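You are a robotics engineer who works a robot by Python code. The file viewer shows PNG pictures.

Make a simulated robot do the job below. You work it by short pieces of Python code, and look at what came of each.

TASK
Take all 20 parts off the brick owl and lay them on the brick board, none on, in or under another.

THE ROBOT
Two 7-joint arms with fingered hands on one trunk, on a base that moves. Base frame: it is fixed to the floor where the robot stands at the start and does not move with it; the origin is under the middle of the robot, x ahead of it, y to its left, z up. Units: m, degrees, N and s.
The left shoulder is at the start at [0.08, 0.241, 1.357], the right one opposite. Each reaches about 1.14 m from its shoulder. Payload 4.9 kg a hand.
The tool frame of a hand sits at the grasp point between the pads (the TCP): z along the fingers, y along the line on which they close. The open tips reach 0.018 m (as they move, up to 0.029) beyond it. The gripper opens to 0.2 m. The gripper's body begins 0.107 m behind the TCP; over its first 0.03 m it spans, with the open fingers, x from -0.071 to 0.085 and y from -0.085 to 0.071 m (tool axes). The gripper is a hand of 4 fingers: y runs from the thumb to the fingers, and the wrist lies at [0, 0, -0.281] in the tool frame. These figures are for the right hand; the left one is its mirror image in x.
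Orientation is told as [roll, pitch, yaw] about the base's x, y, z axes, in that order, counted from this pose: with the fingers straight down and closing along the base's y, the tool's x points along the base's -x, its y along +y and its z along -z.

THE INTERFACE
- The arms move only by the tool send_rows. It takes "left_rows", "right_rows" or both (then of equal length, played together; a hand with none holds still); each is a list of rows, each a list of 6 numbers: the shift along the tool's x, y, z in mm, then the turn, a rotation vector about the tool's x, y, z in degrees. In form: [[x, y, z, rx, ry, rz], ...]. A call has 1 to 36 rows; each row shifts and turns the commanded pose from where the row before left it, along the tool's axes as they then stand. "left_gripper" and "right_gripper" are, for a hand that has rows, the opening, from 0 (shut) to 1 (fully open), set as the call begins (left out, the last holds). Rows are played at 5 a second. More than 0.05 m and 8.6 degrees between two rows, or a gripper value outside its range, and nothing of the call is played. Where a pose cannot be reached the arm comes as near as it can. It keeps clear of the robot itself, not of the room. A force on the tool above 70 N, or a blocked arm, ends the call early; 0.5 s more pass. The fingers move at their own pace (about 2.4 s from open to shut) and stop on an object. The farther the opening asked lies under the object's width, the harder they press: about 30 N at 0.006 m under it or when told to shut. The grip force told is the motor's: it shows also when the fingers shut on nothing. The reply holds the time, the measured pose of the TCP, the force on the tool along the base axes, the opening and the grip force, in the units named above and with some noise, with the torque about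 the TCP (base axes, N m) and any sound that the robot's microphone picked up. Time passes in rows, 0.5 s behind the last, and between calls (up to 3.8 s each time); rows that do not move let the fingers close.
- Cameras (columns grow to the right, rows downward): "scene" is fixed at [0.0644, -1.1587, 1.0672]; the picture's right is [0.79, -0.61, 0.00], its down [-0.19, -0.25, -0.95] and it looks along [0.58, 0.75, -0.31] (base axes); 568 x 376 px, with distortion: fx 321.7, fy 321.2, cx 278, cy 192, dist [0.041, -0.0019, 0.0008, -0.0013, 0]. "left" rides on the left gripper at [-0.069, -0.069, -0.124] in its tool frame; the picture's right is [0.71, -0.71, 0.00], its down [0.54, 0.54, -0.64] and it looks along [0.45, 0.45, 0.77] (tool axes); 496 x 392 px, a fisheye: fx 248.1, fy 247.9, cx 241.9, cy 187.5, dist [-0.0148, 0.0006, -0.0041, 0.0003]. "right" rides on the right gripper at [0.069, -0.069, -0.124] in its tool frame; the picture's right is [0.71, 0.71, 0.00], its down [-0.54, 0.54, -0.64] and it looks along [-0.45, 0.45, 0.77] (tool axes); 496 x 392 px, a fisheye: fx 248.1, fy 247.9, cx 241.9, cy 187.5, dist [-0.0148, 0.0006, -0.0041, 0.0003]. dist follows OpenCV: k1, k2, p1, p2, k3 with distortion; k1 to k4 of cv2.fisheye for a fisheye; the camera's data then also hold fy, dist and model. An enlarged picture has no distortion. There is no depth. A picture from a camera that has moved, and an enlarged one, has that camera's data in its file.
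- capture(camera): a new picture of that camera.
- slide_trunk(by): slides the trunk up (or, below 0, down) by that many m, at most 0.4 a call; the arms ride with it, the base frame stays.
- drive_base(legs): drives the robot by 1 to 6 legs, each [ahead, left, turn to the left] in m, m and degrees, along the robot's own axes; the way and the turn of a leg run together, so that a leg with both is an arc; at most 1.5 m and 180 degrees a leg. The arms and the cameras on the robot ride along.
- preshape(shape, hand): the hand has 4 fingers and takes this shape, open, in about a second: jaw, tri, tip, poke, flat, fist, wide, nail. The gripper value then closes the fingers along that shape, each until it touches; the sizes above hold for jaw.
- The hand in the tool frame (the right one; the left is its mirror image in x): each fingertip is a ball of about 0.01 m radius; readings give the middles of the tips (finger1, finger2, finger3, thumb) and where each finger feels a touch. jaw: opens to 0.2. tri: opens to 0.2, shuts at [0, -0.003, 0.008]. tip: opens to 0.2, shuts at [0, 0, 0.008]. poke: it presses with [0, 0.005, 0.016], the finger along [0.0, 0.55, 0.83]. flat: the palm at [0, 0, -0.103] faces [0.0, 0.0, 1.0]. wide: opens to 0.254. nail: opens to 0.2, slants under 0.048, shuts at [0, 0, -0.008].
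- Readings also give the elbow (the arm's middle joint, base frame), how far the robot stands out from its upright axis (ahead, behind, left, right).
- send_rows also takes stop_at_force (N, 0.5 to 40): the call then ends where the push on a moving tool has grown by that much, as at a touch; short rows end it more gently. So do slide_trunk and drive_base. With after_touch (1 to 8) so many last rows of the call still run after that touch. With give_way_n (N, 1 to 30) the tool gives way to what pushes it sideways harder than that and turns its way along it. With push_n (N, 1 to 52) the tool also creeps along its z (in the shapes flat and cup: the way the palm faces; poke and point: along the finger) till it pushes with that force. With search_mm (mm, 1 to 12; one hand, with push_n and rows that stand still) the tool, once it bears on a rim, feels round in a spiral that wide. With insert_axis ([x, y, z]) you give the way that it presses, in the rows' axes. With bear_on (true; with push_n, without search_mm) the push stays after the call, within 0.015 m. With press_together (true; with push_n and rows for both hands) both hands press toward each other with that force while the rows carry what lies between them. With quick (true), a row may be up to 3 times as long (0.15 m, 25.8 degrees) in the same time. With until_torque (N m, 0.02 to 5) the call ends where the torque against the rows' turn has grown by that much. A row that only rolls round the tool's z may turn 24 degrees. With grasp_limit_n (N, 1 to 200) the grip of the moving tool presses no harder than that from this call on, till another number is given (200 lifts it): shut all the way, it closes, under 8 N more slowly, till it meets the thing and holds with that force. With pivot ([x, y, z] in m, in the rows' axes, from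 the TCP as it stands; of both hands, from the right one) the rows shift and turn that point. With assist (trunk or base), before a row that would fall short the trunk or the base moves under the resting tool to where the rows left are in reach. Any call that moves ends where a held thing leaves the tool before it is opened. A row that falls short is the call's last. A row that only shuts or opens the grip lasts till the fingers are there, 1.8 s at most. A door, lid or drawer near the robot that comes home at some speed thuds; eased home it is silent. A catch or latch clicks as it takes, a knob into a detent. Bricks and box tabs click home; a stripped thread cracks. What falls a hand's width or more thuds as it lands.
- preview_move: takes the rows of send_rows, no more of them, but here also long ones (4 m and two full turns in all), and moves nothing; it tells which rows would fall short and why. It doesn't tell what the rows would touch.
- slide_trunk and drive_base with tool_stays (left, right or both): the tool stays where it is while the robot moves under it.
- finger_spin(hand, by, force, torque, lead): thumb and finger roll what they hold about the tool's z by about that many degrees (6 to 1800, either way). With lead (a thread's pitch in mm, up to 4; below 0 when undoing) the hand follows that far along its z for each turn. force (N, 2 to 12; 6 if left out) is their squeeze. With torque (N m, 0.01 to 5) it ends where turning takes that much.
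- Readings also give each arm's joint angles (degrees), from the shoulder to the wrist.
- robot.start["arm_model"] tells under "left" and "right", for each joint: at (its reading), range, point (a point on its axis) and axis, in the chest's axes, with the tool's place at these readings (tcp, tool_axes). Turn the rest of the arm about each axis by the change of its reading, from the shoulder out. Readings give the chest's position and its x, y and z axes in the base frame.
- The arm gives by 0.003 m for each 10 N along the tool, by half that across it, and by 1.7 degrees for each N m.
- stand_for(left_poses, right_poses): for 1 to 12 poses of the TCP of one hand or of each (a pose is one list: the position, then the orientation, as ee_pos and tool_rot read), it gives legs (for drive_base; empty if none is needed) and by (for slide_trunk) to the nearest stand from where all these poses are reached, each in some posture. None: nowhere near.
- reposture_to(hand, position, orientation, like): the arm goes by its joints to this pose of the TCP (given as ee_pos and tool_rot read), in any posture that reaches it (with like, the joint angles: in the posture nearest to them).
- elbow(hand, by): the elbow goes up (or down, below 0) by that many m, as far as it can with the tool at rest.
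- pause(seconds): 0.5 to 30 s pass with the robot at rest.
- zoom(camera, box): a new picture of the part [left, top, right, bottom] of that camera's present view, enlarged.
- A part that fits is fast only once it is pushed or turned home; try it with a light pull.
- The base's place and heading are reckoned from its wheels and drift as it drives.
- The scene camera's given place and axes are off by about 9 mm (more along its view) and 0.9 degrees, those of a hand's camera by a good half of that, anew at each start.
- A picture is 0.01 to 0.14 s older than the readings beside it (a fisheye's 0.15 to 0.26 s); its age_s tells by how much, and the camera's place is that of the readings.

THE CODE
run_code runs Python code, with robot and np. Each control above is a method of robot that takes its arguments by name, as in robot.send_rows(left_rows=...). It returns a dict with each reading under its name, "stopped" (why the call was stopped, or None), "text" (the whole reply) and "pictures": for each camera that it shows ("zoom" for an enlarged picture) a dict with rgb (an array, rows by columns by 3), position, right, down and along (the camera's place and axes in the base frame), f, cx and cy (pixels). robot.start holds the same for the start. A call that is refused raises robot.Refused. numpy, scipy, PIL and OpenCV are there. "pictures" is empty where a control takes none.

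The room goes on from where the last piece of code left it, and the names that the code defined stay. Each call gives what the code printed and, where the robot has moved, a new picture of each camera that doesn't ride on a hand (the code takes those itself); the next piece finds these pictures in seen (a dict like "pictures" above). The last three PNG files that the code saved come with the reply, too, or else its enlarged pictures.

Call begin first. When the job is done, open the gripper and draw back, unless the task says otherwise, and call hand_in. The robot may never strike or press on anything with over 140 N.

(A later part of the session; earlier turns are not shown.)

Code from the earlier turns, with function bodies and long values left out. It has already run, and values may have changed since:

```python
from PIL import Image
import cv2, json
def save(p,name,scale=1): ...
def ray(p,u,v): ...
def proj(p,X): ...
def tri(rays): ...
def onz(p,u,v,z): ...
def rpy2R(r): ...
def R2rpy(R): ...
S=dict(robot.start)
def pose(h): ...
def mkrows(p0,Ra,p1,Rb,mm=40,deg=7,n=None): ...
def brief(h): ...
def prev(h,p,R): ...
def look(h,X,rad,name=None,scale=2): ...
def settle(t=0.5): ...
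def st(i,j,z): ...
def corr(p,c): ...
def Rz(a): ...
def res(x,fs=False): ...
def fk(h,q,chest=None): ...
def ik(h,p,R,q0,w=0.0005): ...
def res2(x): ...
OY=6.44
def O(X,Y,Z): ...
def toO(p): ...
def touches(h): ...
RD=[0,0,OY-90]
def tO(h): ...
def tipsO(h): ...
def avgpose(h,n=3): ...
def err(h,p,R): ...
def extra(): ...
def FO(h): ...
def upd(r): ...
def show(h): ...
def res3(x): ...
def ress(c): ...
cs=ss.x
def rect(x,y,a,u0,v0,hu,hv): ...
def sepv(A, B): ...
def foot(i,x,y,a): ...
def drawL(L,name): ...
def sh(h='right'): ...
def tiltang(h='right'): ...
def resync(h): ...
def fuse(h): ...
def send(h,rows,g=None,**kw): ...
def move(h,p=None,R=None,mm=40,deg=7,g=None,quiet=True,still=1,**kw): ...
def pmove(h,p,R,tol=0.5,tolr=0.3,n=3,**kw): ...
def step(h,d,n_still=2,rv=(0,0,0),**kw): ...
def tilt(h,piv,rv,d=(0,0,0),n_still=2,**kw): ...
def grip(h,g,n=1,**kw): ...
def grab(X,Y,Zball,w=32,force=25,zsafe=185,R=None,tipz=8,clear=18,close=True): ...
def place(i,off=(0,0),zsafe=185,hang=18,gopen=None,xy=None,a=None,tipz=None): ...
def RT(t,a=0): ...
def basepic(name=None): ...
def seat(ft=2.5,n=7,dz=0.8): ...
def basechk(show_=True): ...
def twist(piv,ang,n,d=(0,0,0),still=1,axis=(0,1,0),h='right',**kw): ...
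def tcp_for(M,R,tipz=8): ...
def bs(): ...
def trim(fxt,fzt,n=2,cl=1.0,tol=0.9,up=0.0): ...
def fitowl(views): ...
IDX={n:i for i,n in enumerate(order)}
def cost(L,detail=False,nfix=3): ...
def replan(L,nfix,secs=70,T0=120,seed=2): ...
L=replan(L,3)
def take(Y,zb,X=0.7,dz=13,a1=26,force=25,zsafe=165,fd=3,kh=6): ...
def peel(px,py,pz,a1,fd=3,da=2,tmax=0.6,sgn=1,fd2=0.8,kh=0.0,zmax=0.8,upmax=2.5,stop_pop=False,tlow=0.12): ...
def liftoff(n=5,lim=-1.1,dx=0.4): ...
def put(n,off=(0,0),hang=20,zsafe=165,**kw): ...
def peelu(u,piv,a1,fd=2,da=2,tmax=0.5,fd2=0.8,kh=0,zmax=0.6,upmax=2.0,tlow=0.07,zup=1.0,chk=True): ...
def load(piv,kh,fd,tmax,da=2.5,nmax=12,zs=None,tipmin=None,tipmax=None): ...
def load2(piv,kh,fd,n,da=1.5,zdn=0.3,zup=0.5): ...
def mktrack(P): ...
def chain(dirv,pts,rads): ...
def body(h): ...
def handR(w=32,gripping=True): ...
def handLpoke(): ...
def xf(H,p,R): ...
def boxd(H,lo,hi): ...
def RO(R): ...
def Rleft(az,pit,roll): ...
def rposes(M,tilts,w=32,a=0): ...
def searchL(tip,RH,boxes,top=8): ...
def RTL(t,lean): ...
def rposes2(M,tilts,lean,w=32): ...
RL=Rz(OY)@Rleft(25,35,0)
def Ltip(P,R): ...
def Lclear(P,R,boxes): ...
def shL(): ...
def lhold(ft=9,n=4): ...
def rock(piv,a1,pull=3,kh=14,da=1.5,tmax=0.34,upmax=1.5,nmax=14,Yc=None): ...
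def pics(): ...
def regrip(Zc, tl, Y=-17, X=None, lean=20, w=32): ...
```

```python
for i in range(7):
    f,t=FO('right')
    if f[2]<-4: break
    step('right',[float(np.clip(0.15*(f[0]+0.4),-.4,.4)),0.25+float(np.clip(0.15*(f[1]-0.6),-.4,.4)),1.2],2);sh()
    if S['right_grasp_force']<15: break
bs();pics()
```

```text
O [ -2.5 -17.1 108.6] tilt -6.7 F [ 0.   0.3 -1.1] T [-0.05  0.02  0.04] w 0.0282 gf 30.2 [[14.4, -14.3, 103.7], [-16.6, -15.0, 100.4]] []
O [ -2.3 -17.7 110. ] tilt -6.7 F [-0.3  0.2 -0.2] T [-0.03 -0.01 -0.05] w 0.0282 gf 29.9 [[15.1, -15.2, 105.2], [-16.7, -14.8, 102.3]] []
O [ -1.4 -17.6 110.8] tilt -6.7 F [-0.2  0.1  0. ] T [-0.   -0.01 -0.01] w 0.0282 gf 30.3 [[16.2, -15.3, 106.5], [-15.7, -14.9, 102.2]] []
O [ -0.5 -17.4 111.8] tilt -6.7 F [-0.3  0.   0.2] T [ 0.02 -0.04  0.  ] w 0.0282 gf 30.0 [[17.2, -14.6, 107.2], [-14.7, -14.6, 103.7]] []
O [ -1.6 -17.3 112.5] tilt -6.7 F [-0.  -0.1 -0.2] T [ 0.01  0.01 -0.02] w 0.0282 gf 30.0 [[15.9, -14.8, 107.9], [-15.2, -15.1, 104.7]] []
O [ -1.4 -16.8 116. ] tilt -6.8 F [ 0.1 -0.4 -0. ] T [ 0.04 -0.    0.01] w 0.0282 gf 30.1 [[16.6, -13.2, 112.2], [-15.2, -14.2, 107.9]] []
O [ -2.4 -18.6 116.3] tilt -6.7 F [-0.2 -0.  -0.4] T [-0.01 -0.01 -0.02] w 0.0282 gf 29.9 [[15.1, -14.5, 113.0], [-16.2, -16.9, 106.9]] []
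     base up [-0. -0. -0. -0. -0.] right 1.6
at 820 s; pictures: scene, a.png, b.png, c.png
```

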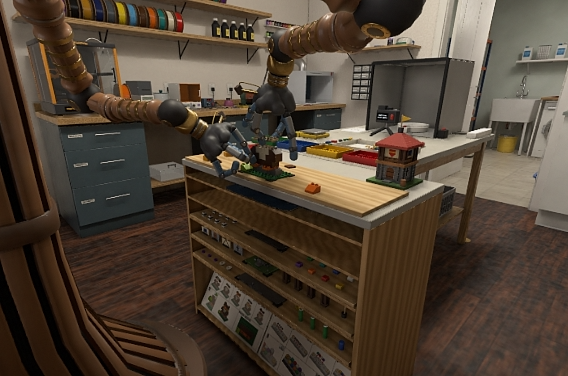

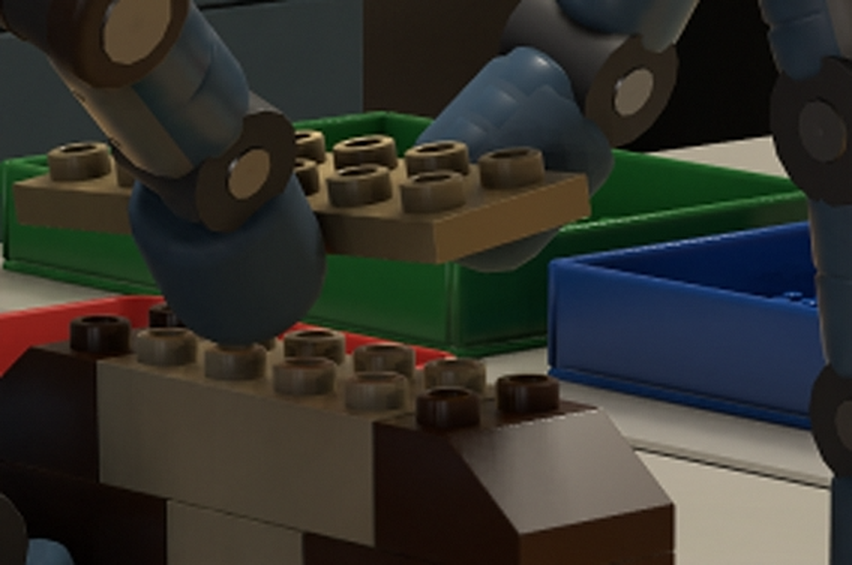

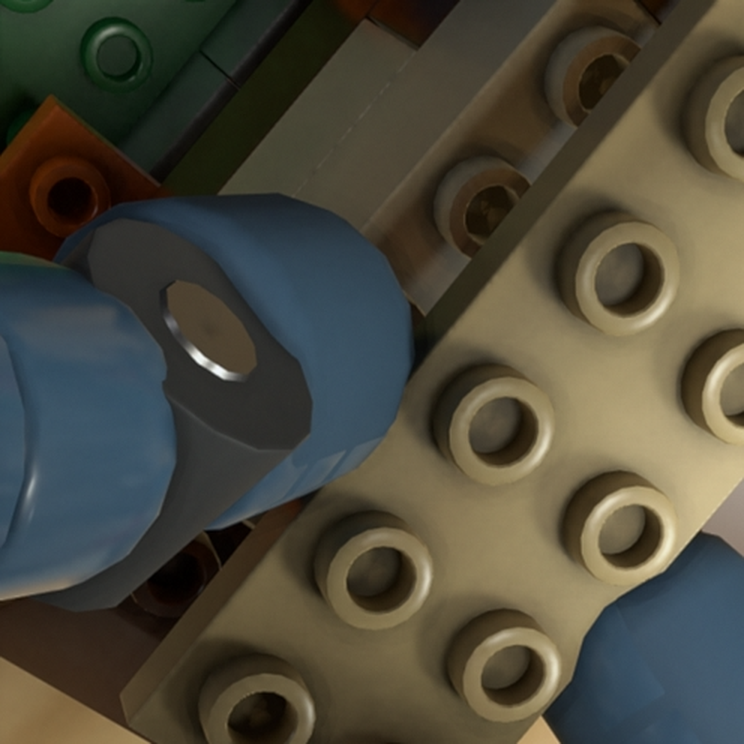

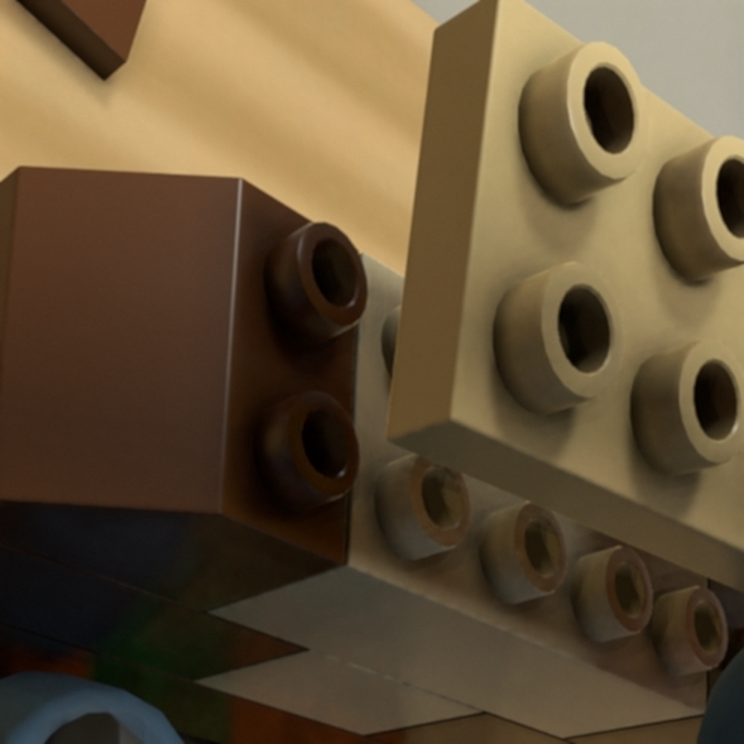

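```python
r=move('right',O(0,-25,150),None,mm=10);print(r['stopped'])
r=move('right',O(20,-90,180),None,mm=15);print(r['stopped'])
step('left',[0,0,2],1);step('left',[0,0,3],1);shL()
def Lpath(ps,R=None,mm=12,**kw):
    R=RL if R is None else R
    for P in ps:
        r=move('left',Ltip(P,R),R,mm=mm,still=1,**kw)
        if r['stopped']: print('stopped',P,r['stopped']);break
    shL()
Lpath([(-33,32,50),(-36,32,58),(-45,34,64),(-60,45,90)],mm=6);Lpath([(-60,90,150),(-60,230,200)],mm=25);bs()
print(L[IDX['tanP']]);sh()
r=move('right',O(60,-150,170),RD,mm=20,deg=4,still=2);sh()
look('right',pose('right')[0],0.08,'b.png',1.5)
z=robot.zoom(camera='scene',box=[235,105,345,195])['pictures']['zoom'];save(z,'a.png',1.5)
```

```text
None
None
L tip [-31.9, 31.7, 35.7] F [-0.2 -0.9  2.7] [[-24.7, 25.9, 31.0]] []
L tip [-59.4, 44.8, 89.8] F [ 0.5 -0.4  0.1] [] []
resync left [  5.4674 -34.4528 -13.4695]
L tip [-59.4, 195.2, 186.0] F [ 0.6  0.  -0.6] [] ['left hand out of reach, approached as far as the arm can: row 5 (row 5']
     base up [-0. -0. -0. -0. -0.] right 1.6
[  86.9057 -150.6954  -30.    ]
O [ 20.5 -90.2 181.2] tilt -6.7 F [-0.2  0.3  0. ] T [-0.   -0.01  0.  ] w 0.0282 gf 29.7 [[38.5, -87.9, 177.1], [6.1, -87.7, 173.1]] ['left hand out of reach, approached as far as the arm can: ro']
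O [  60.1 -149.9  170.8] tilt 0.1 F [ 0.2  0.1 -0.5] T [-0.01  0.01  0.03] w 0.0282 gf 29.6 [[77.1, -149.7, 163.3], [45.4, -149.6, 163.0]] []
at 834 s; pictures: scene, b.png, a.png
```

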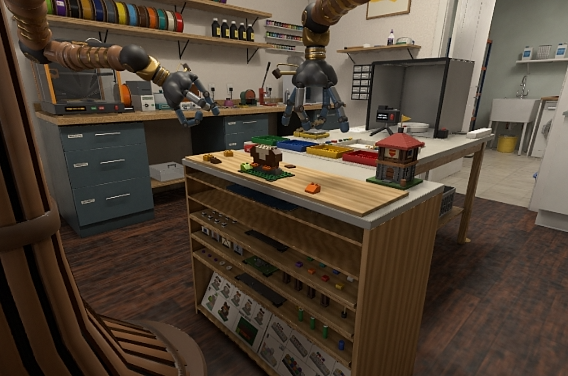

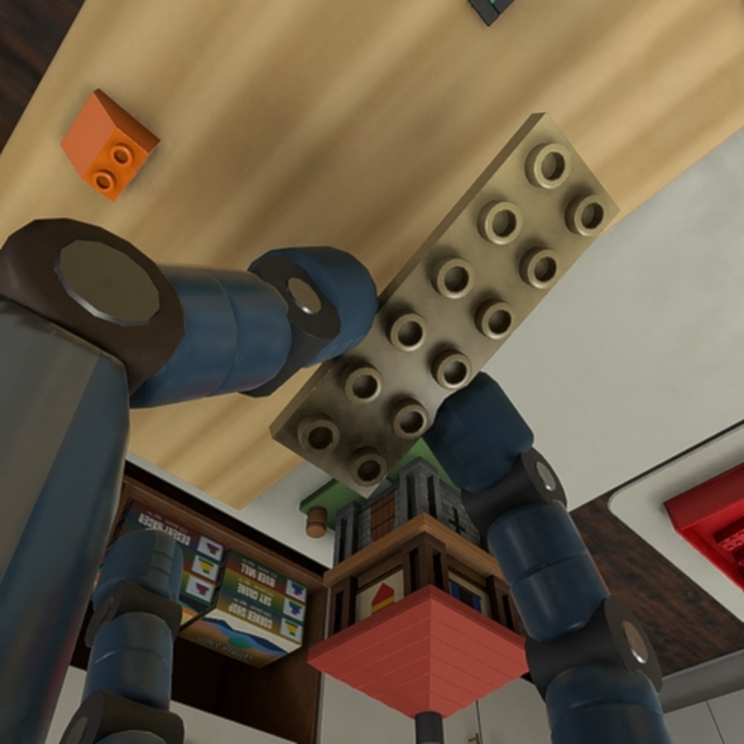

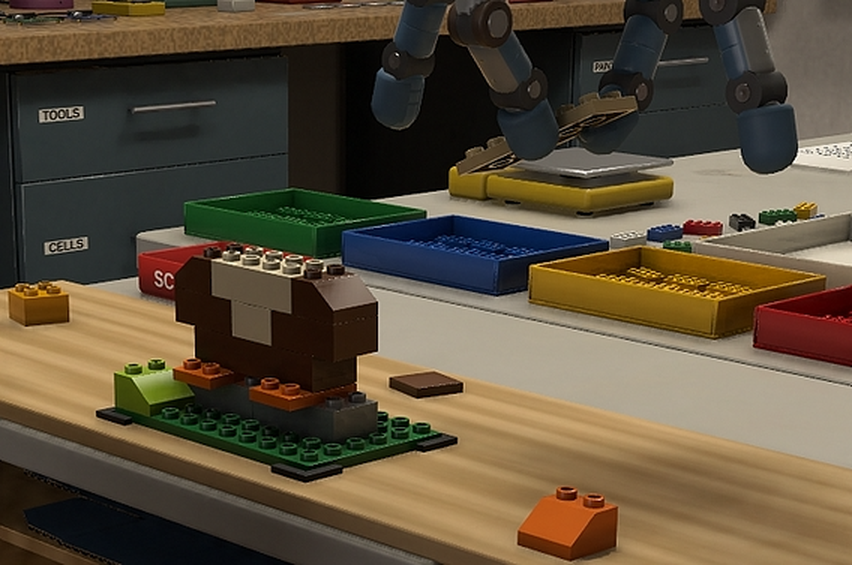

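```python
put('tanP',off=(0,16),hang=18,zsafe=170,gopen=0.22)
z=robot.zoom(camera='scene',box=[235,115,345,205])['pictures']['zoom'];save(z,'a.png',1.5)
```

```text
O [  78.6 -164.8   12.9] tilt -0.2 F [-1.3 -1.   2.6] T [ 0.05 -0.03  0.01] w 0.0282 gf 30.3 [[93.4, -173.0, 5.6], [65.5, -156.9, 5.9]] ['stopped in row 6 (right hand): the force on the tool changed']
0.0348 []
at 845 s; pictures: scene, c.png, a.png
```

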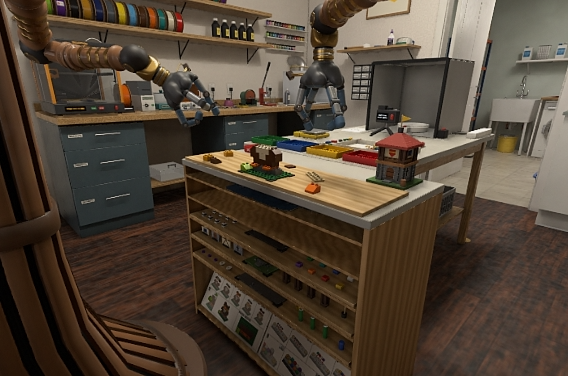

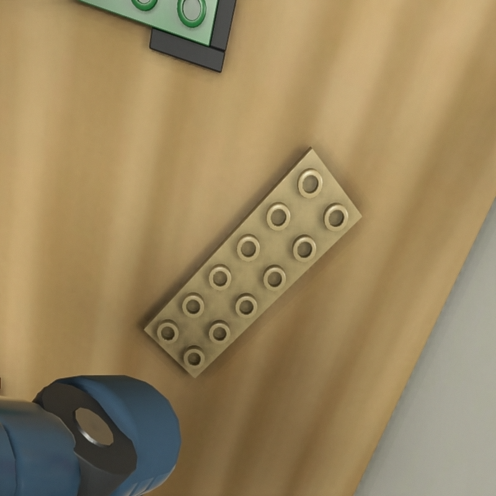

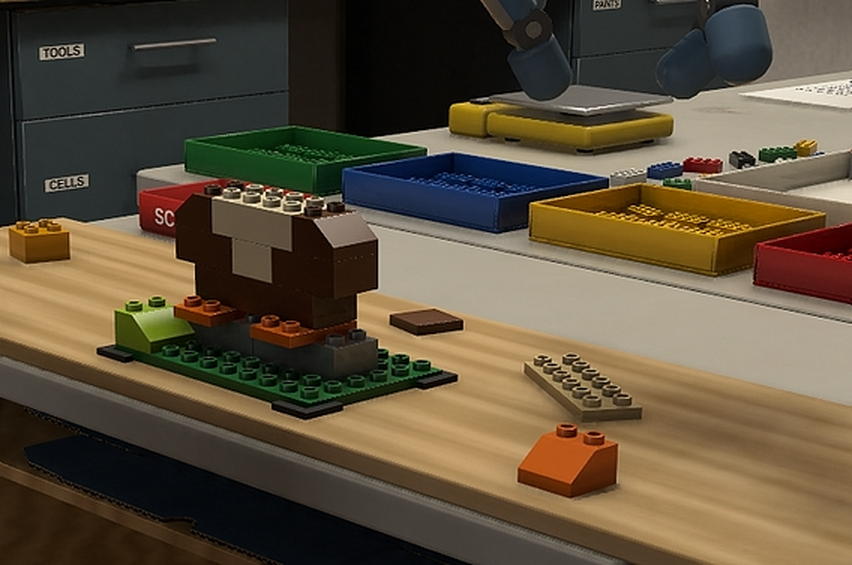

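```python
print(S['left_joint angles'],[j['range'] for j in robot.start['arm_model']['left']['joints']] if 'joints' in robot.start['arm_model']['left'] else robot.start['arm_model']['left'].keys())
for P,az,pit in [((-60,520,300),-10,25),((-100,560,300),-20,20),((-50,600,280),-10,30),((-120,520,330),-25,15)]:
    R=Rz(OY)@Rleft(az,pit,0);print(P,az,pit,prev('left',Ltip(P,R),R)[:300])
```

```text
[82.8, 71.1, -126.8, 148.0, 2.3, -53.4, -117.6] dict_keys(['at', 'range', 'point', 'axis', 'slides', 'tcp', 'tool_axes'])
(-60, 520, 300) -10 25 left hand would fall short: row 1, 2, 3, 4 (row 1: joint 4 at its end (1 is at the shoulder); short by 0.029 m and 3.0 degrees; the last pose is in reach with the trunk moved by 0.05 m; with assist the robot looks for a place from which the rows are in reach)
left fingertips at the last pose, as now
(-100, 560, 300) -20 20 left hand would fall short: row 1, 2, 3, 4, 5 (row 1: joint 4 at its end (1 is at the shoulder); short by 0.035 m and 4.0 degrees; the last pose is in reach with the trunk moved by 0.05 m; with assist the robot looks for a place from which the rows are in reach)
left fingertips at the last pose, as 
(-50, 600, 280) -10 30 left hand would fall short: row 1, 2 (row 1: joint 4 at its end (1 is at the shoulder); short by 0.025 m and 2.0 degrees; another posture of the arm reaches the last pose; with assist the robot looks for a place from which the rows are in reach)
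left fingertips at the last pose, as now bent (base fr
(-120, 520, 330) -25 15 left hand would fall short: row 1, 2, 3, 4, 5, 6 (row 1: joint 4 at its end (1 is at the shoulder); short by 0.038 m and 6.0 degrees; the last pose is in reach with the trunk moved by 0.15 m; with assist the robot looks for a place from which the rows are in reach)
left fingertips at the last pose,
at 845 s; pictures: scene
```

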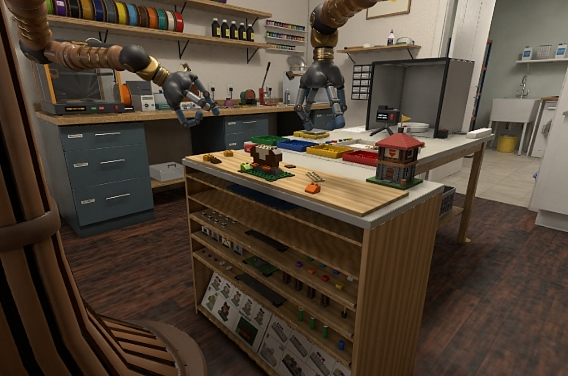

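```python
for P,az,pit in [((20,260,185),25,35),((20,620,220),10,45),((0,680,220),0,45),((-20,680,200),10,50)]:
    R=Rz(OY)@Rleft(az,pit,0);print(P,az,pit,prev('left',Ltip(P,R),R)[:200])
```

```text
(20, 260, 185) 25 35 every row is in reach
left fingertips at the last pose, as now bent (base frame): [[0.623, 0.002, 1.01], [0.593, -0.024, 0.983], [0.602, -0.063, 1.01], [0.648, -0.043, 0.984]]
(20, 620, 220) 10 45 every row is in reach
left fingertips at the last pose, as now bent (base frame): [[0.577, 0.351, 1.051], [0.551, 0.319, 1.027], [0.573, 0.283, 1.051], [0.608, 0.315, 1.018]]
(0, 680, 220) 0 45 every row is in reach
left fingertips at the last pose, as now bent (base frame): [[0.544, 0.402, 1.051], [0.524, 0.366, 1.027], [0.552, 0.335, 1.051], [0.581, 0.372, 1.018]]
(-20, 680, 200) 10 50 every row is in reach
left fingertips at the last pose, as now bent (base frame): [[0.533, 0.406, 1.034], [0.505, 0.374, 1.012], [0.529, 0.338, 1.034], [0.561, 0.37, 0.998]]
at 845 s; pictures: scene
```

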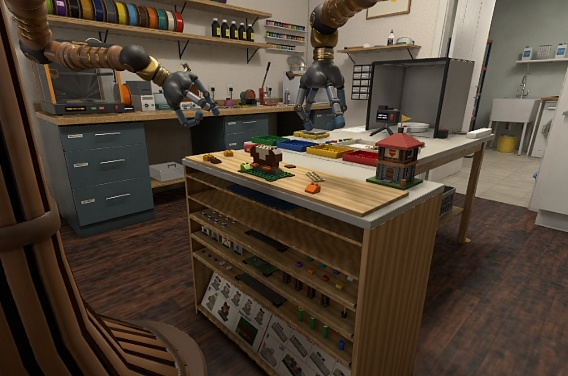

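```python
resync('left')
Lpath([(20,280,200)],mm=25)
save(robot.capture(camera='left')['pictures']['left'],'a.png',1.5)
z=robot.zoom(camera='scene',box=[100,30,300,200])['pictures']['zoom']
q=corr(z,cs);im=z['rgb'].copy()
for P in [(20,620,220),(20,620,0),(20,420,0),(20,620,-797)]:
    u,v=proj(q,O(*P))[0];cv2.circle(im,(int(u),int(v)),3,(255,0,0),-1)
Image.fromarray(im).resize((im.shape[1]*2,im.shape[0]*2)).save('b.png')
```

```text
L tip [18.7, 280.8, 202.9] F [ 0.1 -0.1 -1. ] [] []
at 847 s; pictures: scene, a.png, b.png
```

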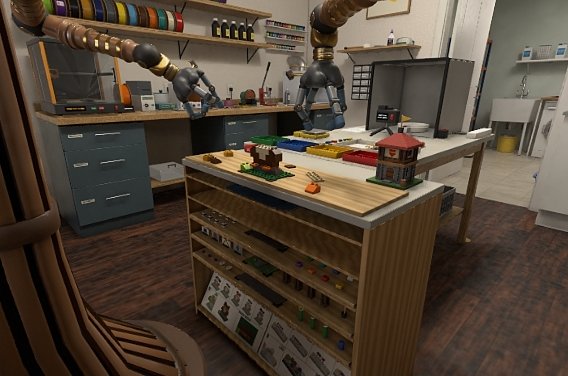

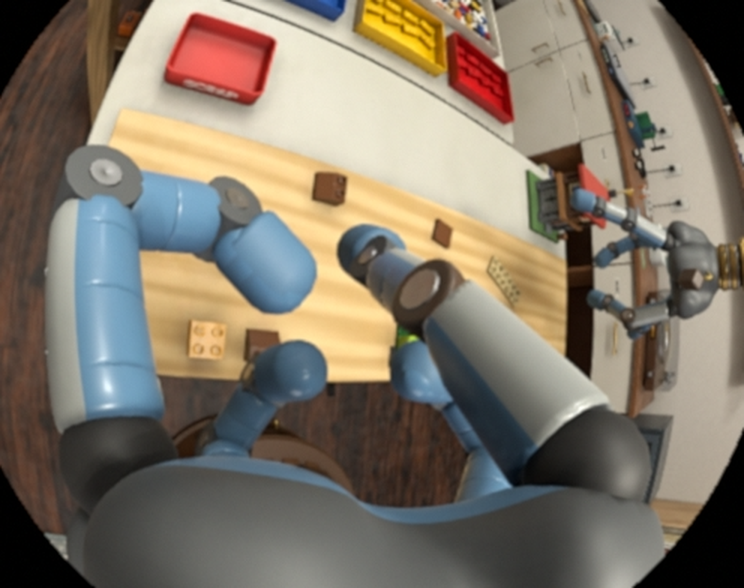

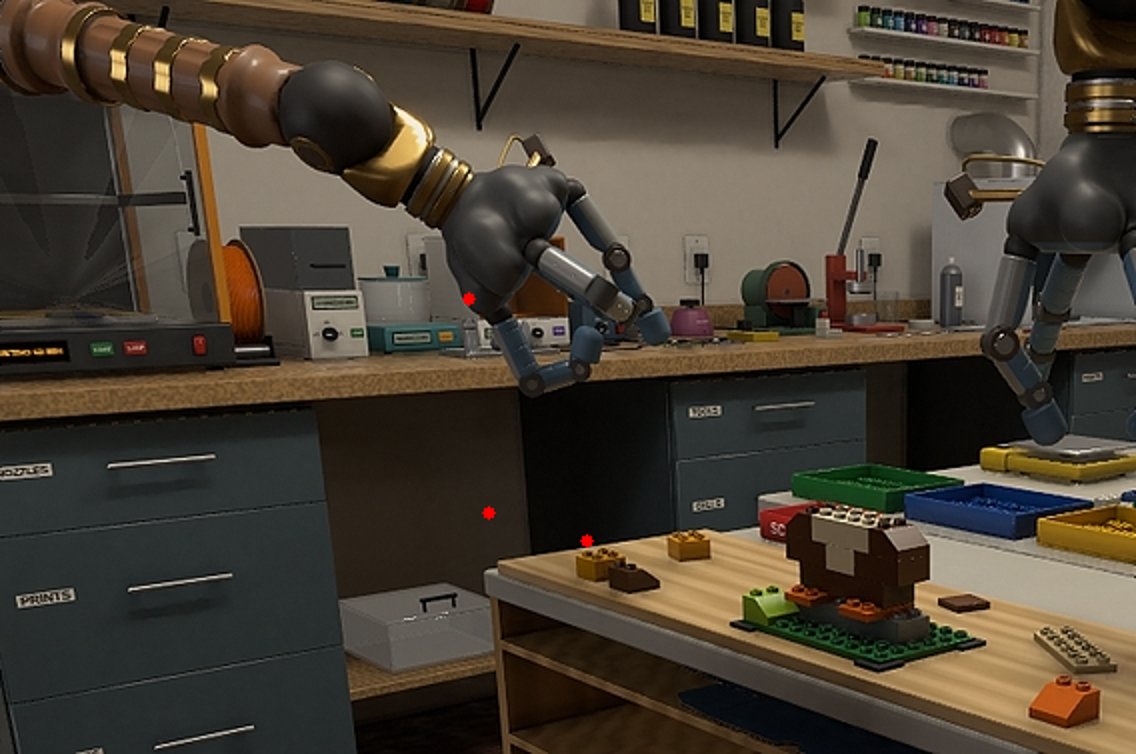

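```python
RP=Rz(OY)@Rleft(10,45,0)
def Lpark():
    Lpath([(20,280,200)],mm=25);Lpath([(10,640,220)],RP,mm=35)
def Lunpark(R=None):
    Lpath([(20,280,200)],RL if R is None else R,mm=35)
Lpath([(10,640,220)],RP,mm=35)
ok=take(-42,64.0,X=1.5);print(ok)
z=robot.zoom(camera='scene',box=[235,115,305,185])['pictures']['zoom'];save(z,'a.png',1.5)
```

```text
L tip [9.1, 638.8, 220.1] F [-0.5 -0.8 -0.1] [] []
O [  1.3 -42.8  84. ] tilt 0.3 F [-0.1  0.7 -0. ] T [-0.01  0.    0.01] w 0.028 gf 24.7 [[17.2, -42.5, 76.2], [-14.4, -42.8, 76.7]] []
O [  1.9 -42.5  83.4] tilt 0.3 F [-0.4  1.   3.3] T [ 0.03 -0.   -0.02] w 0.0277 gf 25.3 [[16.7, -42.8, 75.4], [-13.5, -42.7, 76.5]] []
     base up [-0. -0. -0. -0. -0.] right 1.6
  1.6 F [-0.5 -0.5  1.2] Ty -0.12 gf 24.8 tz [75.5, 78.0] up -0.0 heard: click
  3.5 F [0.8 0.4 0.8] Ty -0.15 gf 25.1 tz [75.0, 78.2] up -0.0 heard: pop
  5.8 F [1.8 1.3 3.1] Ty -0.17 gf 24.6 tz [73.1, 77.8] up -0.0
  7.7 F [0.5 1.2 2. ] Ty -0.15 gf 25.8 tz [73.7, 78.1] up -0.1
 10.0 F [ 0.4 -1.   3. ] Ty -0.2 gf 25.4 tz [72.7, 79.2] up -0.3
 11.9 F [ 1.1 -1.3  4.1] Ty -0.17 gf 25.1 tz [71.6, 79.2] up -0.3
 13.9 F [2.  0.1 2.5] Ty -0.12 gf 25.3 tz [72.7, 79.8] up -0.3
 16.0 F [-0.6  0.5  1.6] Ty -0.06 gf 24.9 tz [72.8, 82.6] up -0.3
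 17.7 F [-1.4 -0.7  1.3] Ty -0.03 gf 25.3 tz [73.4, 83.5] up -0.3
 20.0 F [0.4 1.6 1.7] Ty -0.08 gf 25.2 tz [72.8, 84.2] up -0.3
 22.0 F [ 0.7 -0.6  0.8] Ty -0.05 gf 25.0 tz [73.2, 85.8] up -0.3
 24.1 F [1.2 0.8 0.9] Ty -0.02 gf 25.7 tz [73.2, 86.3] up -0.3
 26.0 F [1.4 1.  0.6] Ty -0.05 gf 25.4 tz [72.3, 87.8] up -0.3
lift [(-0.0, -0.3), (-0.3, -0.3), (0.3, -0.3), (-0.1, -0.3), (-0.1, -0.3)]
     base up [-0.3 -0.3 -0.3 -0.3 -0.3] right 0.3
True
at 878 s; pictures: scene, a.png
```

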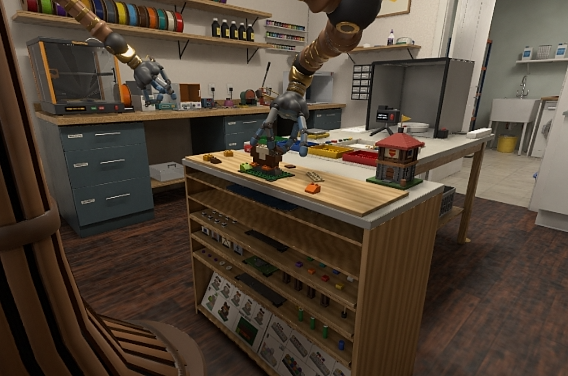

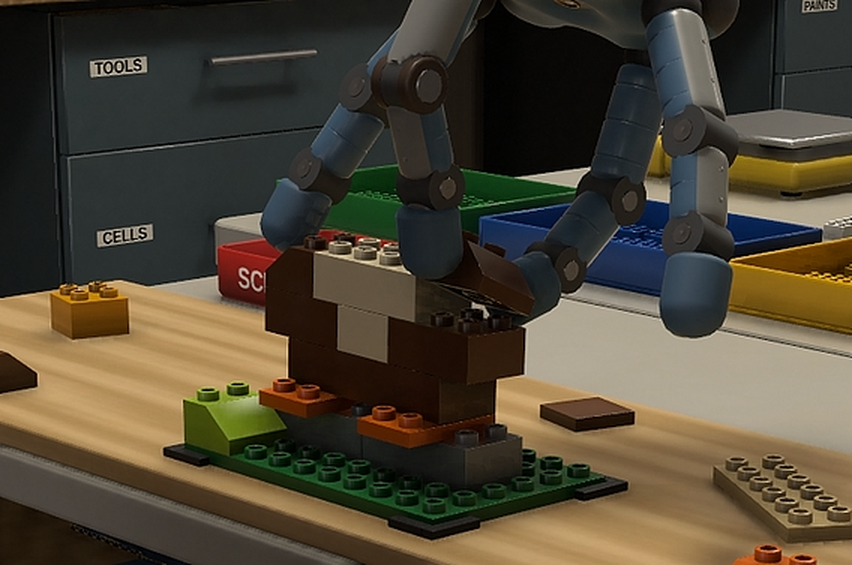

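```python
step('right',[0.5,-1.5,2],1);step('right',[0.5,-1.5,4],1);step('right',[0,-1,8],1);sh();bs()
put('shR',off=(0,-6))
ok=take(42,64.0,X=0.7);print(ok)
z=robot.zoom(camera='scene',box=[230,115,330,195])['pictures']['zoom'];save(z,'a.png',1.5)
```

```text
O [ 12.1 -46.4 106.2] tilt 26.0 F [ 0.6  0.5 -0.1] T [ 0.03  0.02 -0.01] w 0.0278 gf 24.9 [[22.7, -46.9, 91.5], [-5.3, -46.0, 106.9]] []
     base up [-0.3 -0.3 -0.3 -0.3 -0.3] right 0.3
O [ 101.  -233.    11.8] tilt -0.1 F [ 0.4  0.2 -0.6] T [-0.01  0.03  0.  ] w 0.0282 gf 25.3 [[114.8, -240.8, 4.0], [87.0, -225.1, 4.8]] ['stopped in row 7 (right hand): the force on the tool changed']
0.0477 []
O [ 1.2 42.5 85.5] tilt 0.1 F [0.4 0.2 0. ] T [-0.03  0.   -0.01] w 0.0285 gf 24.7 [[16.0, 42.1, 78.4], [-15.6, 42.5, 79.0]] []
O [ 0.4 41.7 84.1] tilt 0.0 F [2.5 0.3 2.3] T [ 0.   -0.05 -0.01] w 0.0287 gf 24.8 [[16.3, 41.5, 77.2], [-15.7, 41.6, 77.3]] []
     base up [-0.1 -0.1 -0.1  0.4  0.8] right 0.2
  2.0 F [ 1.6 -1.   0.6] Ty -0.15 gf 25.4 tz [76.1, 77.1] up -0.1
  3.8 F [ 1.5 -0.3  0.5] Ty -0.16 gf 25.9 tz [75.5, 76.7] up -0.1 heard: pop
  5.8 F [0.8 1.5 2.4] Ty -0.19 gf 24.9 tz [75.2, 78.2] up -0.3
  7.7 F [1.9 0.7 1.8] Ty -0.2 gf 24.6 tz [74.7, 79.5] up -0.3 heard: pop
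  9.5 F [1.1 0.5 1.9] Ty -0.21 gf 24.6 tz [75.1, 81.5] up -0.3
 11.8 F [1.5 1.4 3.1] Ty -0.19 gf 24.9 tz [74.1, 80.8] up -0.3
 14.0 F [ 1.4 -0.5  3.4] Ty -0.1 gf 25.1 tz [74.5, 81.8] up -0.3
 16.0 F [ 0.7 -0.   3.5] Ty -0.08 gf 25.2 tz [74.8, 83.2] up -0.3
 18.1 F [1.6 0.8 1.4] Ty -0.07 gf 24.9 tz [72.9, 83.0] up -0.3
 19.9 F [1.4 0.4 0.7] Ty -0.09 gf 24.9 tz [73.2, 84.5] up -0.3
 22.1 F [ 0.6 -0.5  1.4] Ty -0.04 gf 25.0 tz [74.2, 86.4] up -0.3
 24.3 F [ 1.  -0.2  0.8] Ty -0.07 gf 24.8 tz [74.3, 88.3] up -0.3
 26.4 F [ 0.2 -0.7  1.3] Ty -0.03 gf 24.9 tz [73.2, 87.8] up -0.3
lift [(-0.1, -0.3), (0.2, -0.1), (-0.0, -0.1), (0.0, -0.1), (0.4, -0.1)]
     base up [-0.1 -0.1 -0.1 -0.1 -0.1] right 0.1
True
at 920 s; pictures: scene, c.png, a.png
```

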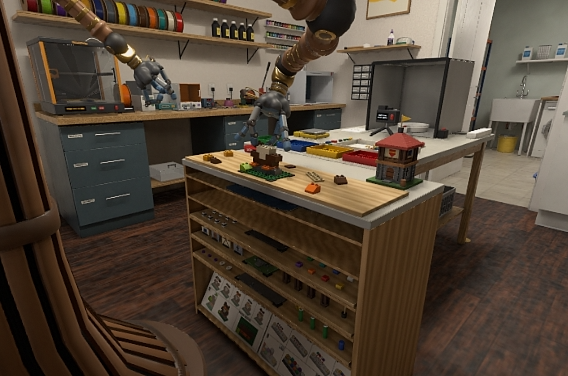

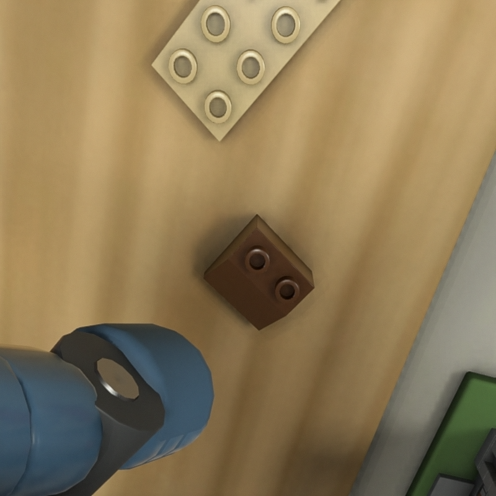

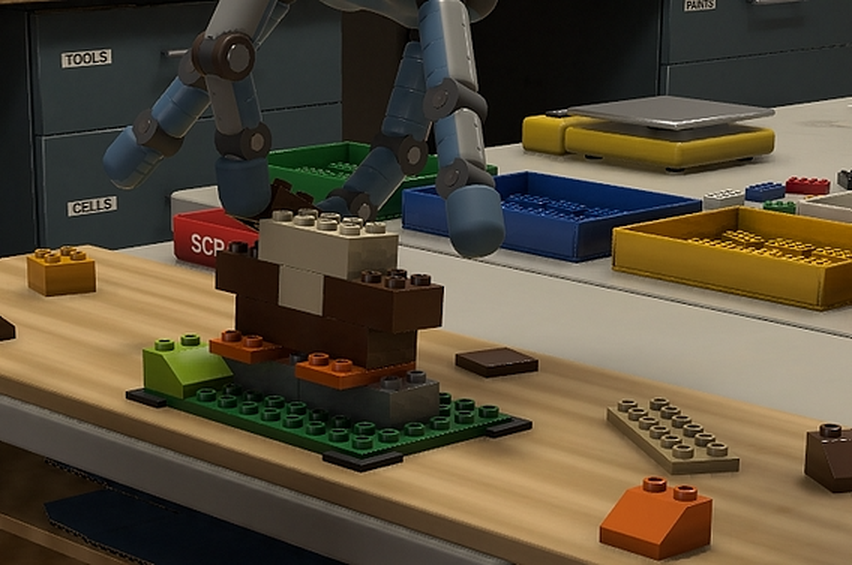

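```python
step('right',[0.5,1.5,2],1);step('right',[0.5,1.5,4],1);step('right',[0,1,8],1);sh();bs()
put('shL',off=(0,6))
ok=take(0,64.0,X=0.5,force=30,fd=3.5,kh=8);print(ok)
z=robot.zoom(camera='scene',box=[235,120,305,185])['pictures']['zoom'];save(z,'a.png',1.5)
```

```text
O [ 15.4  47.1 107.6] tilt 26.4 F [-0.3  0.3 -1.1] T [-0.05  0.02 -0.05] w 0.0286 gf 24.8 [[26.1, 46.7, 93.4], [-0.9, 47.2, 107.9]] []
     base up [-0.1 -0.1 -0.1 -0.1 -0.1] right 0.1
O [ 25.1 322.2  12.3] tilt -0.1 F [0.2 0.1 1.2] T [0.01 0.03 0.  ] w 0.0283 gf 24.7 [[24.6, 338.6, 4.4], [25.7, 306.8, 5.1]] ['stopped in row 7 (right hand): the force on the tool changed']
0.047 []
O [ 1.   0.6 85. ] tilt 0.0 F [-0.3 -0.   0.1] T [ 0.01 -0.    0.01] w 0.029 gf 30.3 [[19.0, 0.8, 78.6], [-13.2, 0.9, 78.6]] []
O [ 2.3  1.  83.8] tilt -0.1 F [2.2 0.  2. ] T [-0.   -0.01  0.02] w 0.0295 gf 30.0 [[20.9, 1.1, 76.5], [-11.6, 1.0, 77.4]] []
     base up [-0.  -0.1 -0.   0.1  0.3] right 0.5
  2.0 F [-0.4  0.6  1.5] Ty -0.03 gf 29.6 tz [76.6, 77.3] up 0.4
  3.9 F [-0.8  0.6  2.9] Ty -0.13 gf 30.1 tz [76.2, 78.4] up 0.8
  5.7 F [0.4 0.9 2.1] Ty -0.15 gf 29.9 tz [75.2, 77.5] up 0.3
  7.6 F [ 1.1 -0.7  1.2] Ty -0.24 gf 29.5 tz [76.1, 78.5] up 0.7
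  9.6 F [ 1.9 -1.4  2.6] Ty -0.32 gf 30.1 tz [74.6, 79.0] up 0.6
 11.4 F [ 2.4 -0.1  2.8] Ty -0.38 gf 30.4 tz [75.6, 80.2] up 1.2
 13.3 F [2.4 1.  1.9] Ty -0.36 gf 29.8 tz [75.1, 82.3] up 0.8 heard: pop
 15.5 F [2.  0.1 3.3] Ty -0.38 gf 29.6 tz [74.8, 82.7] up 0.8
 17.7 F [ 0.5 -0.   6.8] Ty -0.15 gf 30.2 tz [74.6, 84.0] up -0.1
 19.4 F [ 2.8 -0.4  4.4] Ty -0.22 gf 30.5 tz [74.8, 85.7] up -0.1
 22.0 F [ 1.5 -0.6  4.3] Ty -0.21 gf 30.2 tz [74.0, 85.8] up -0.1
 23.9 F [ 1.7 -0.3  5.2] Ty -0.07 gf 30.2 tz [75.1, 88.2] up -0.1
 26.0 F [1.7 0.4 4. ] Ty -0.09 gf 30.2 tz [76.1, 90.7] up -0.1
lift [(2.4, -0.1), (2.1, -0.1), (-0.4, -0.1), (0.0, -0.1), (0.1, -0.1)]
     base up [-0.1 -0.1 -0.1 -0.1 -0.3] right 0.0
True
at 968 s; pictures: scene, c.png, a.png
```

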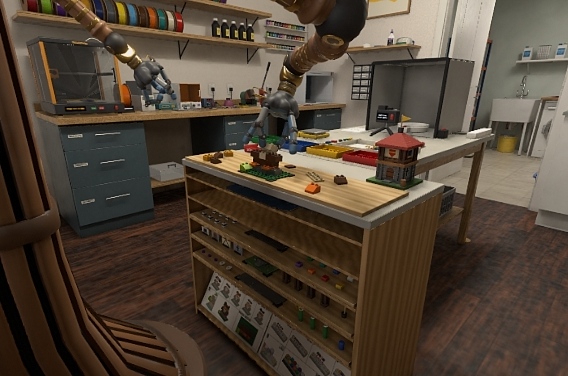

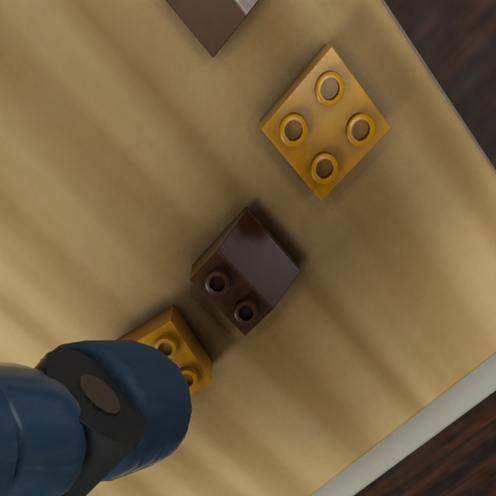

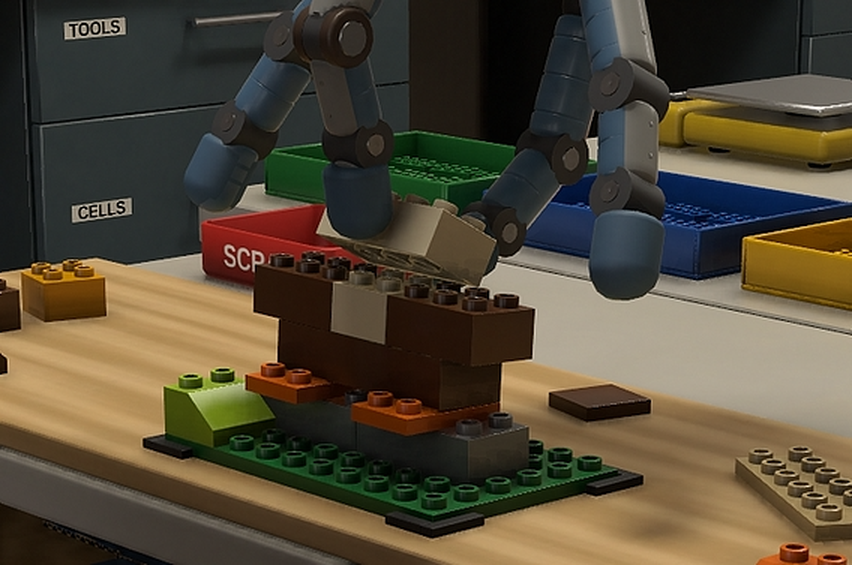

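```python
step('right',[0.5,0,3],1);step('right',[0.5,0,8],1);sh();bs()
put('tan4')
ok=take(-34,44.8,X=0.5,zsafe=150);print(ok)
z=robot.zoom(camera='scene',box=[235,120,305,185])['pictures']['zoom'];save(z,'a.png',1.5)
```

```text
O [ 11.7   0.3 103.4] tilt 26.1 F [ 0.3  1.5 -0.5] T [ 0.    0.02 -0.01] w 0.0286 gf 30.2 [[24.4, -0.4, 89.3], [-3.2, 0.8, 102.9]] []
     base up [-0.1 -0.1 -0.1 -0.1 -0.3] right 0.0
O [113.4 267.2  12.8] tilt 0.1 F [-1.6 -0.4  1. ] T [0.03 0.05 0.  ] w 0.029 gf 30.1 [[129.7, 262.9, 6.1], [98.7, 270.7, 5.2]] ['stopped in row 7 (right hand): the force on the tool changed']
0.0451 []
O [  1.  -34.4  65.8] tilt -0.1 F [0.1 0.5 0.2] T [-0.03 -0.02 -0.03] w 0.028 gf 25.2 [[17.9, -34.3, 58.5], [-13.8, -33.9, 58.1]] []
O [  1.3 -33.6  64.4] tilt -0.1 F [0.6 0.9 2.5] T [-0.03  0.03 -0.02] w 0.0283 gf 25.0 [[18.4, -33.4, 56.9], [-13.3, -34.4, 57.1]] []
     base up [-0.1 -0.  -0.  -0.   0.1] right 0.2
  2.0 F [-0.2 -0.1  3.2] Ty -0.04 gf 24.8 tz [57.2, 56.8] up -0.0
  3.8 F [0.8 0.6 0.8] Ty -0.09 gf 25.0 tz [56.5, 57.5] up -0.0
  5.8 F [ 0.3 -0.   1.8] Ty -0.16 gf 25.2 tz [55.4, 58.1] up 0.7
  7.6 F [ 1.  -1.5  1.9] Ty -0.2 gf 25.1 tz [56.9, 59.4] up 1.5 heard: pop
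  9.6 F [ 0.6 -0.3  2.9] Ty -0.2 gf 25.5 tz [56.3, 60.5] up 1.1
 11.7 F [-0.1  0.6  3. ] Ty -0.18 gf 25.2 tz [54.4, 59.9] up 0.7
 13.9 F [-0.6  0.2  3.5] Ty -0.07 gf 24.8 tz [55.2, 61.4] up -0.0
 16.0 F [-0.9  1.4  3.6] Ty -0.03 gf 25.1 tz [56.9, 64.9] up -0.0
 17.9 F [1.6 1.3 2.1] Ty -0.11 gf 25.2 tz [56.5, 65.6] up -0.0
 19.9 F [ 0.1 -0.5  1. ] Ty -0.08 gf 25.2 tz [55.1, 65.5] up -0.0
 22.0 F [1.2 0.5 1.6] Ty -0.01 gf 24.5 tz [55.9, 68.2] up -0.0
 24.0 F [-0.1 -0.2  0.5] Ty -0.01 gf 24.6 tz [54.2, 67.8] up -0.0
 26.0 F [ 0.2 -0.2  0.7] Ty -0.02 gf 25.1 tz [55.0, 68.8] up -0.0
lift [(0.2, -0.0), (0.1, -0.0), (0.3, -0.0), (-0.4, -0.0), (0.1, -0.0)]
     base up [-0. -0. -0. -0. -0.] right -0.5
True
at 1013 s; pictures: scene, c.png, a.png
```

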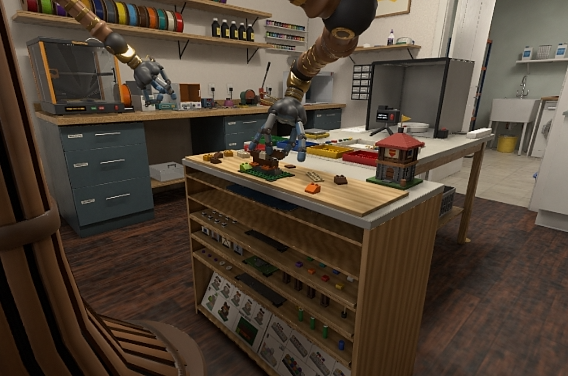

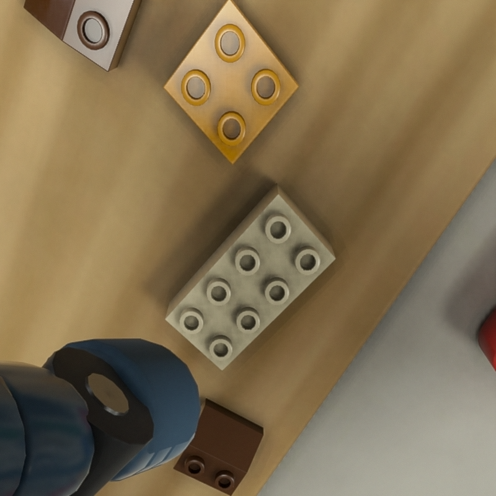

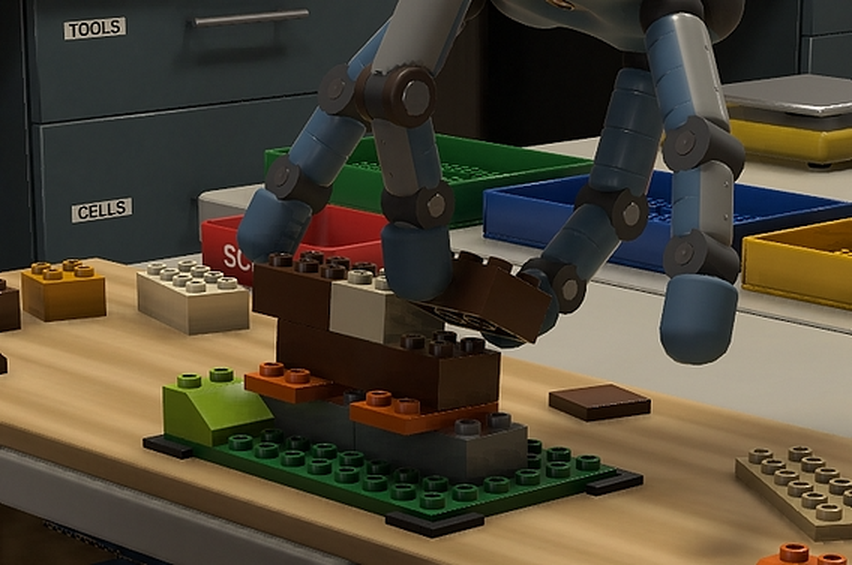

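```python
step('right',[0.5,-1.5,3],1);step('right',[0.5,-1.5,8],1);sh();bs();print(L[IDX['brR']])
put('brR',off=(0,-6),zsafe=150)
ok=take(34,44.8,X=0.5,zsafe=150,fd=4.5,kh=8);print(ok)
z=robot.zoom(camera='scene',box=[230,115,380,205])['pictures']['zoom'];save(z,'a.png',1.5)
```

```text
O [ 13.4 -36.6  84.7] tilt 26.0 F [ 0.3 -0.3  0.2] T [ 0.02  0.02 -0.01] w 0.028 gf 25.0 [[25.4, -36.9, 71.5], [-3.1, -35.9, 84.6]] []
     base up [-0. -0. -0. -0. -0.] right -0.5
[  97.872  -304.8781  -15.    ]
O [  99.  -298.7   12.1] tilt 0.1 F [-0.2 -0.3 -0.3] T [ 0.03 -0.    0.01] w 0.0274 gf 24.8 [[115.5, -303.1, 4.6], [84.8, -294.5, 3.9]] ['stopped in row 7 (right hand): the force on the tool changed']
0.0465 []
O [ 0.7 34.2 66.5] tilt 0.2 F [ 0.3 -0.   0.1] T [-0.   -0.02 -0.02] w 0.0264 gf 25.3 [[17.4, 34.5, 58.8], [-13.7, 33.4, 57.8]] []
O [-1.  33.7 65.4] tilt 0.2 F [1.9 0.9 2.5] T [ 0.04 -0.01 -0.05] w 0.0264 gf 24.7 [[16.4, 34.2, 57.4], [-15.0, 34.0, 57.6]] []
     base up [-0. -0. -0. -0. -0.] right -0.8
  1.5 F [ 0.5 -0.9  3.6] Ty -0.12 gf 24.5 tz [56.9, 57.4] up -0.0
  3.4 F [0.  1.3 3.2] Ty -0.19 gf 25.4 tz [57.7, 58.5] up -0.0
  5.6 F [ 1.5 -0.6  2.8] Ty -0.22 gf 25.0 tz [57.4, 58.8] up -0.0 heard: pop
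  7.6 F [1.3 0.5 4. ] Ty -0.25 gf 24.7 tz [55.7, 59.2] up -0.0
  9.4 F [ 0.9 -0.2  3.8] Ty -0.19 gf 25.1 tz [55.7, 60.0] up -0.0
 11.4 F [ 1.1 -0.7  4. ] Ty -0.11 gf 25.0 tz [57.4, 63.9] up -0.0
 13.6 F [0.7 0.3 4.2] Ty -0.08 gf 25.0 tz [54.8, 63.6] up -0.0
 15.8 F [2.5 0.7 2. ] Ty -0.11 gf 24.7 tz [54.3, 64.5] up -0.0
 17.8 F [ 1.6 -1.1  1. ] Ty -0.1 gf 24.8 tz [55.2, 65.8] up -0.0
 19.9 F [ 0.2 -0.4  1.5] Ty -0.02 gf 25.3 tz [56.9, 68.7] up 0.1
 21.6 F [ 1.  -0.1  1.6] Ty -0.03 gf 24.4 tz [57.0, 69.7] up -0.0
 23.9 F [ 0.8 -0.2  0.6] Ty 0.01 gf 25.5 tz [55.7, 70.6] up -0.0
 25.9 F [0.  0.2 0.1] Ty -0.03 gf 24.8 tz [54.9, 69.3] up -0.0
lift [(0.1, -0.0), (-0.2, -0.0), (0.2, -0.0), (-0.4, -0.0), (-0.1, -0.0)]
     base up [-0. -0. -0. -0. -0.] right -0.7
True
at 1056 s; pictures: scene, c.png, a.png
```

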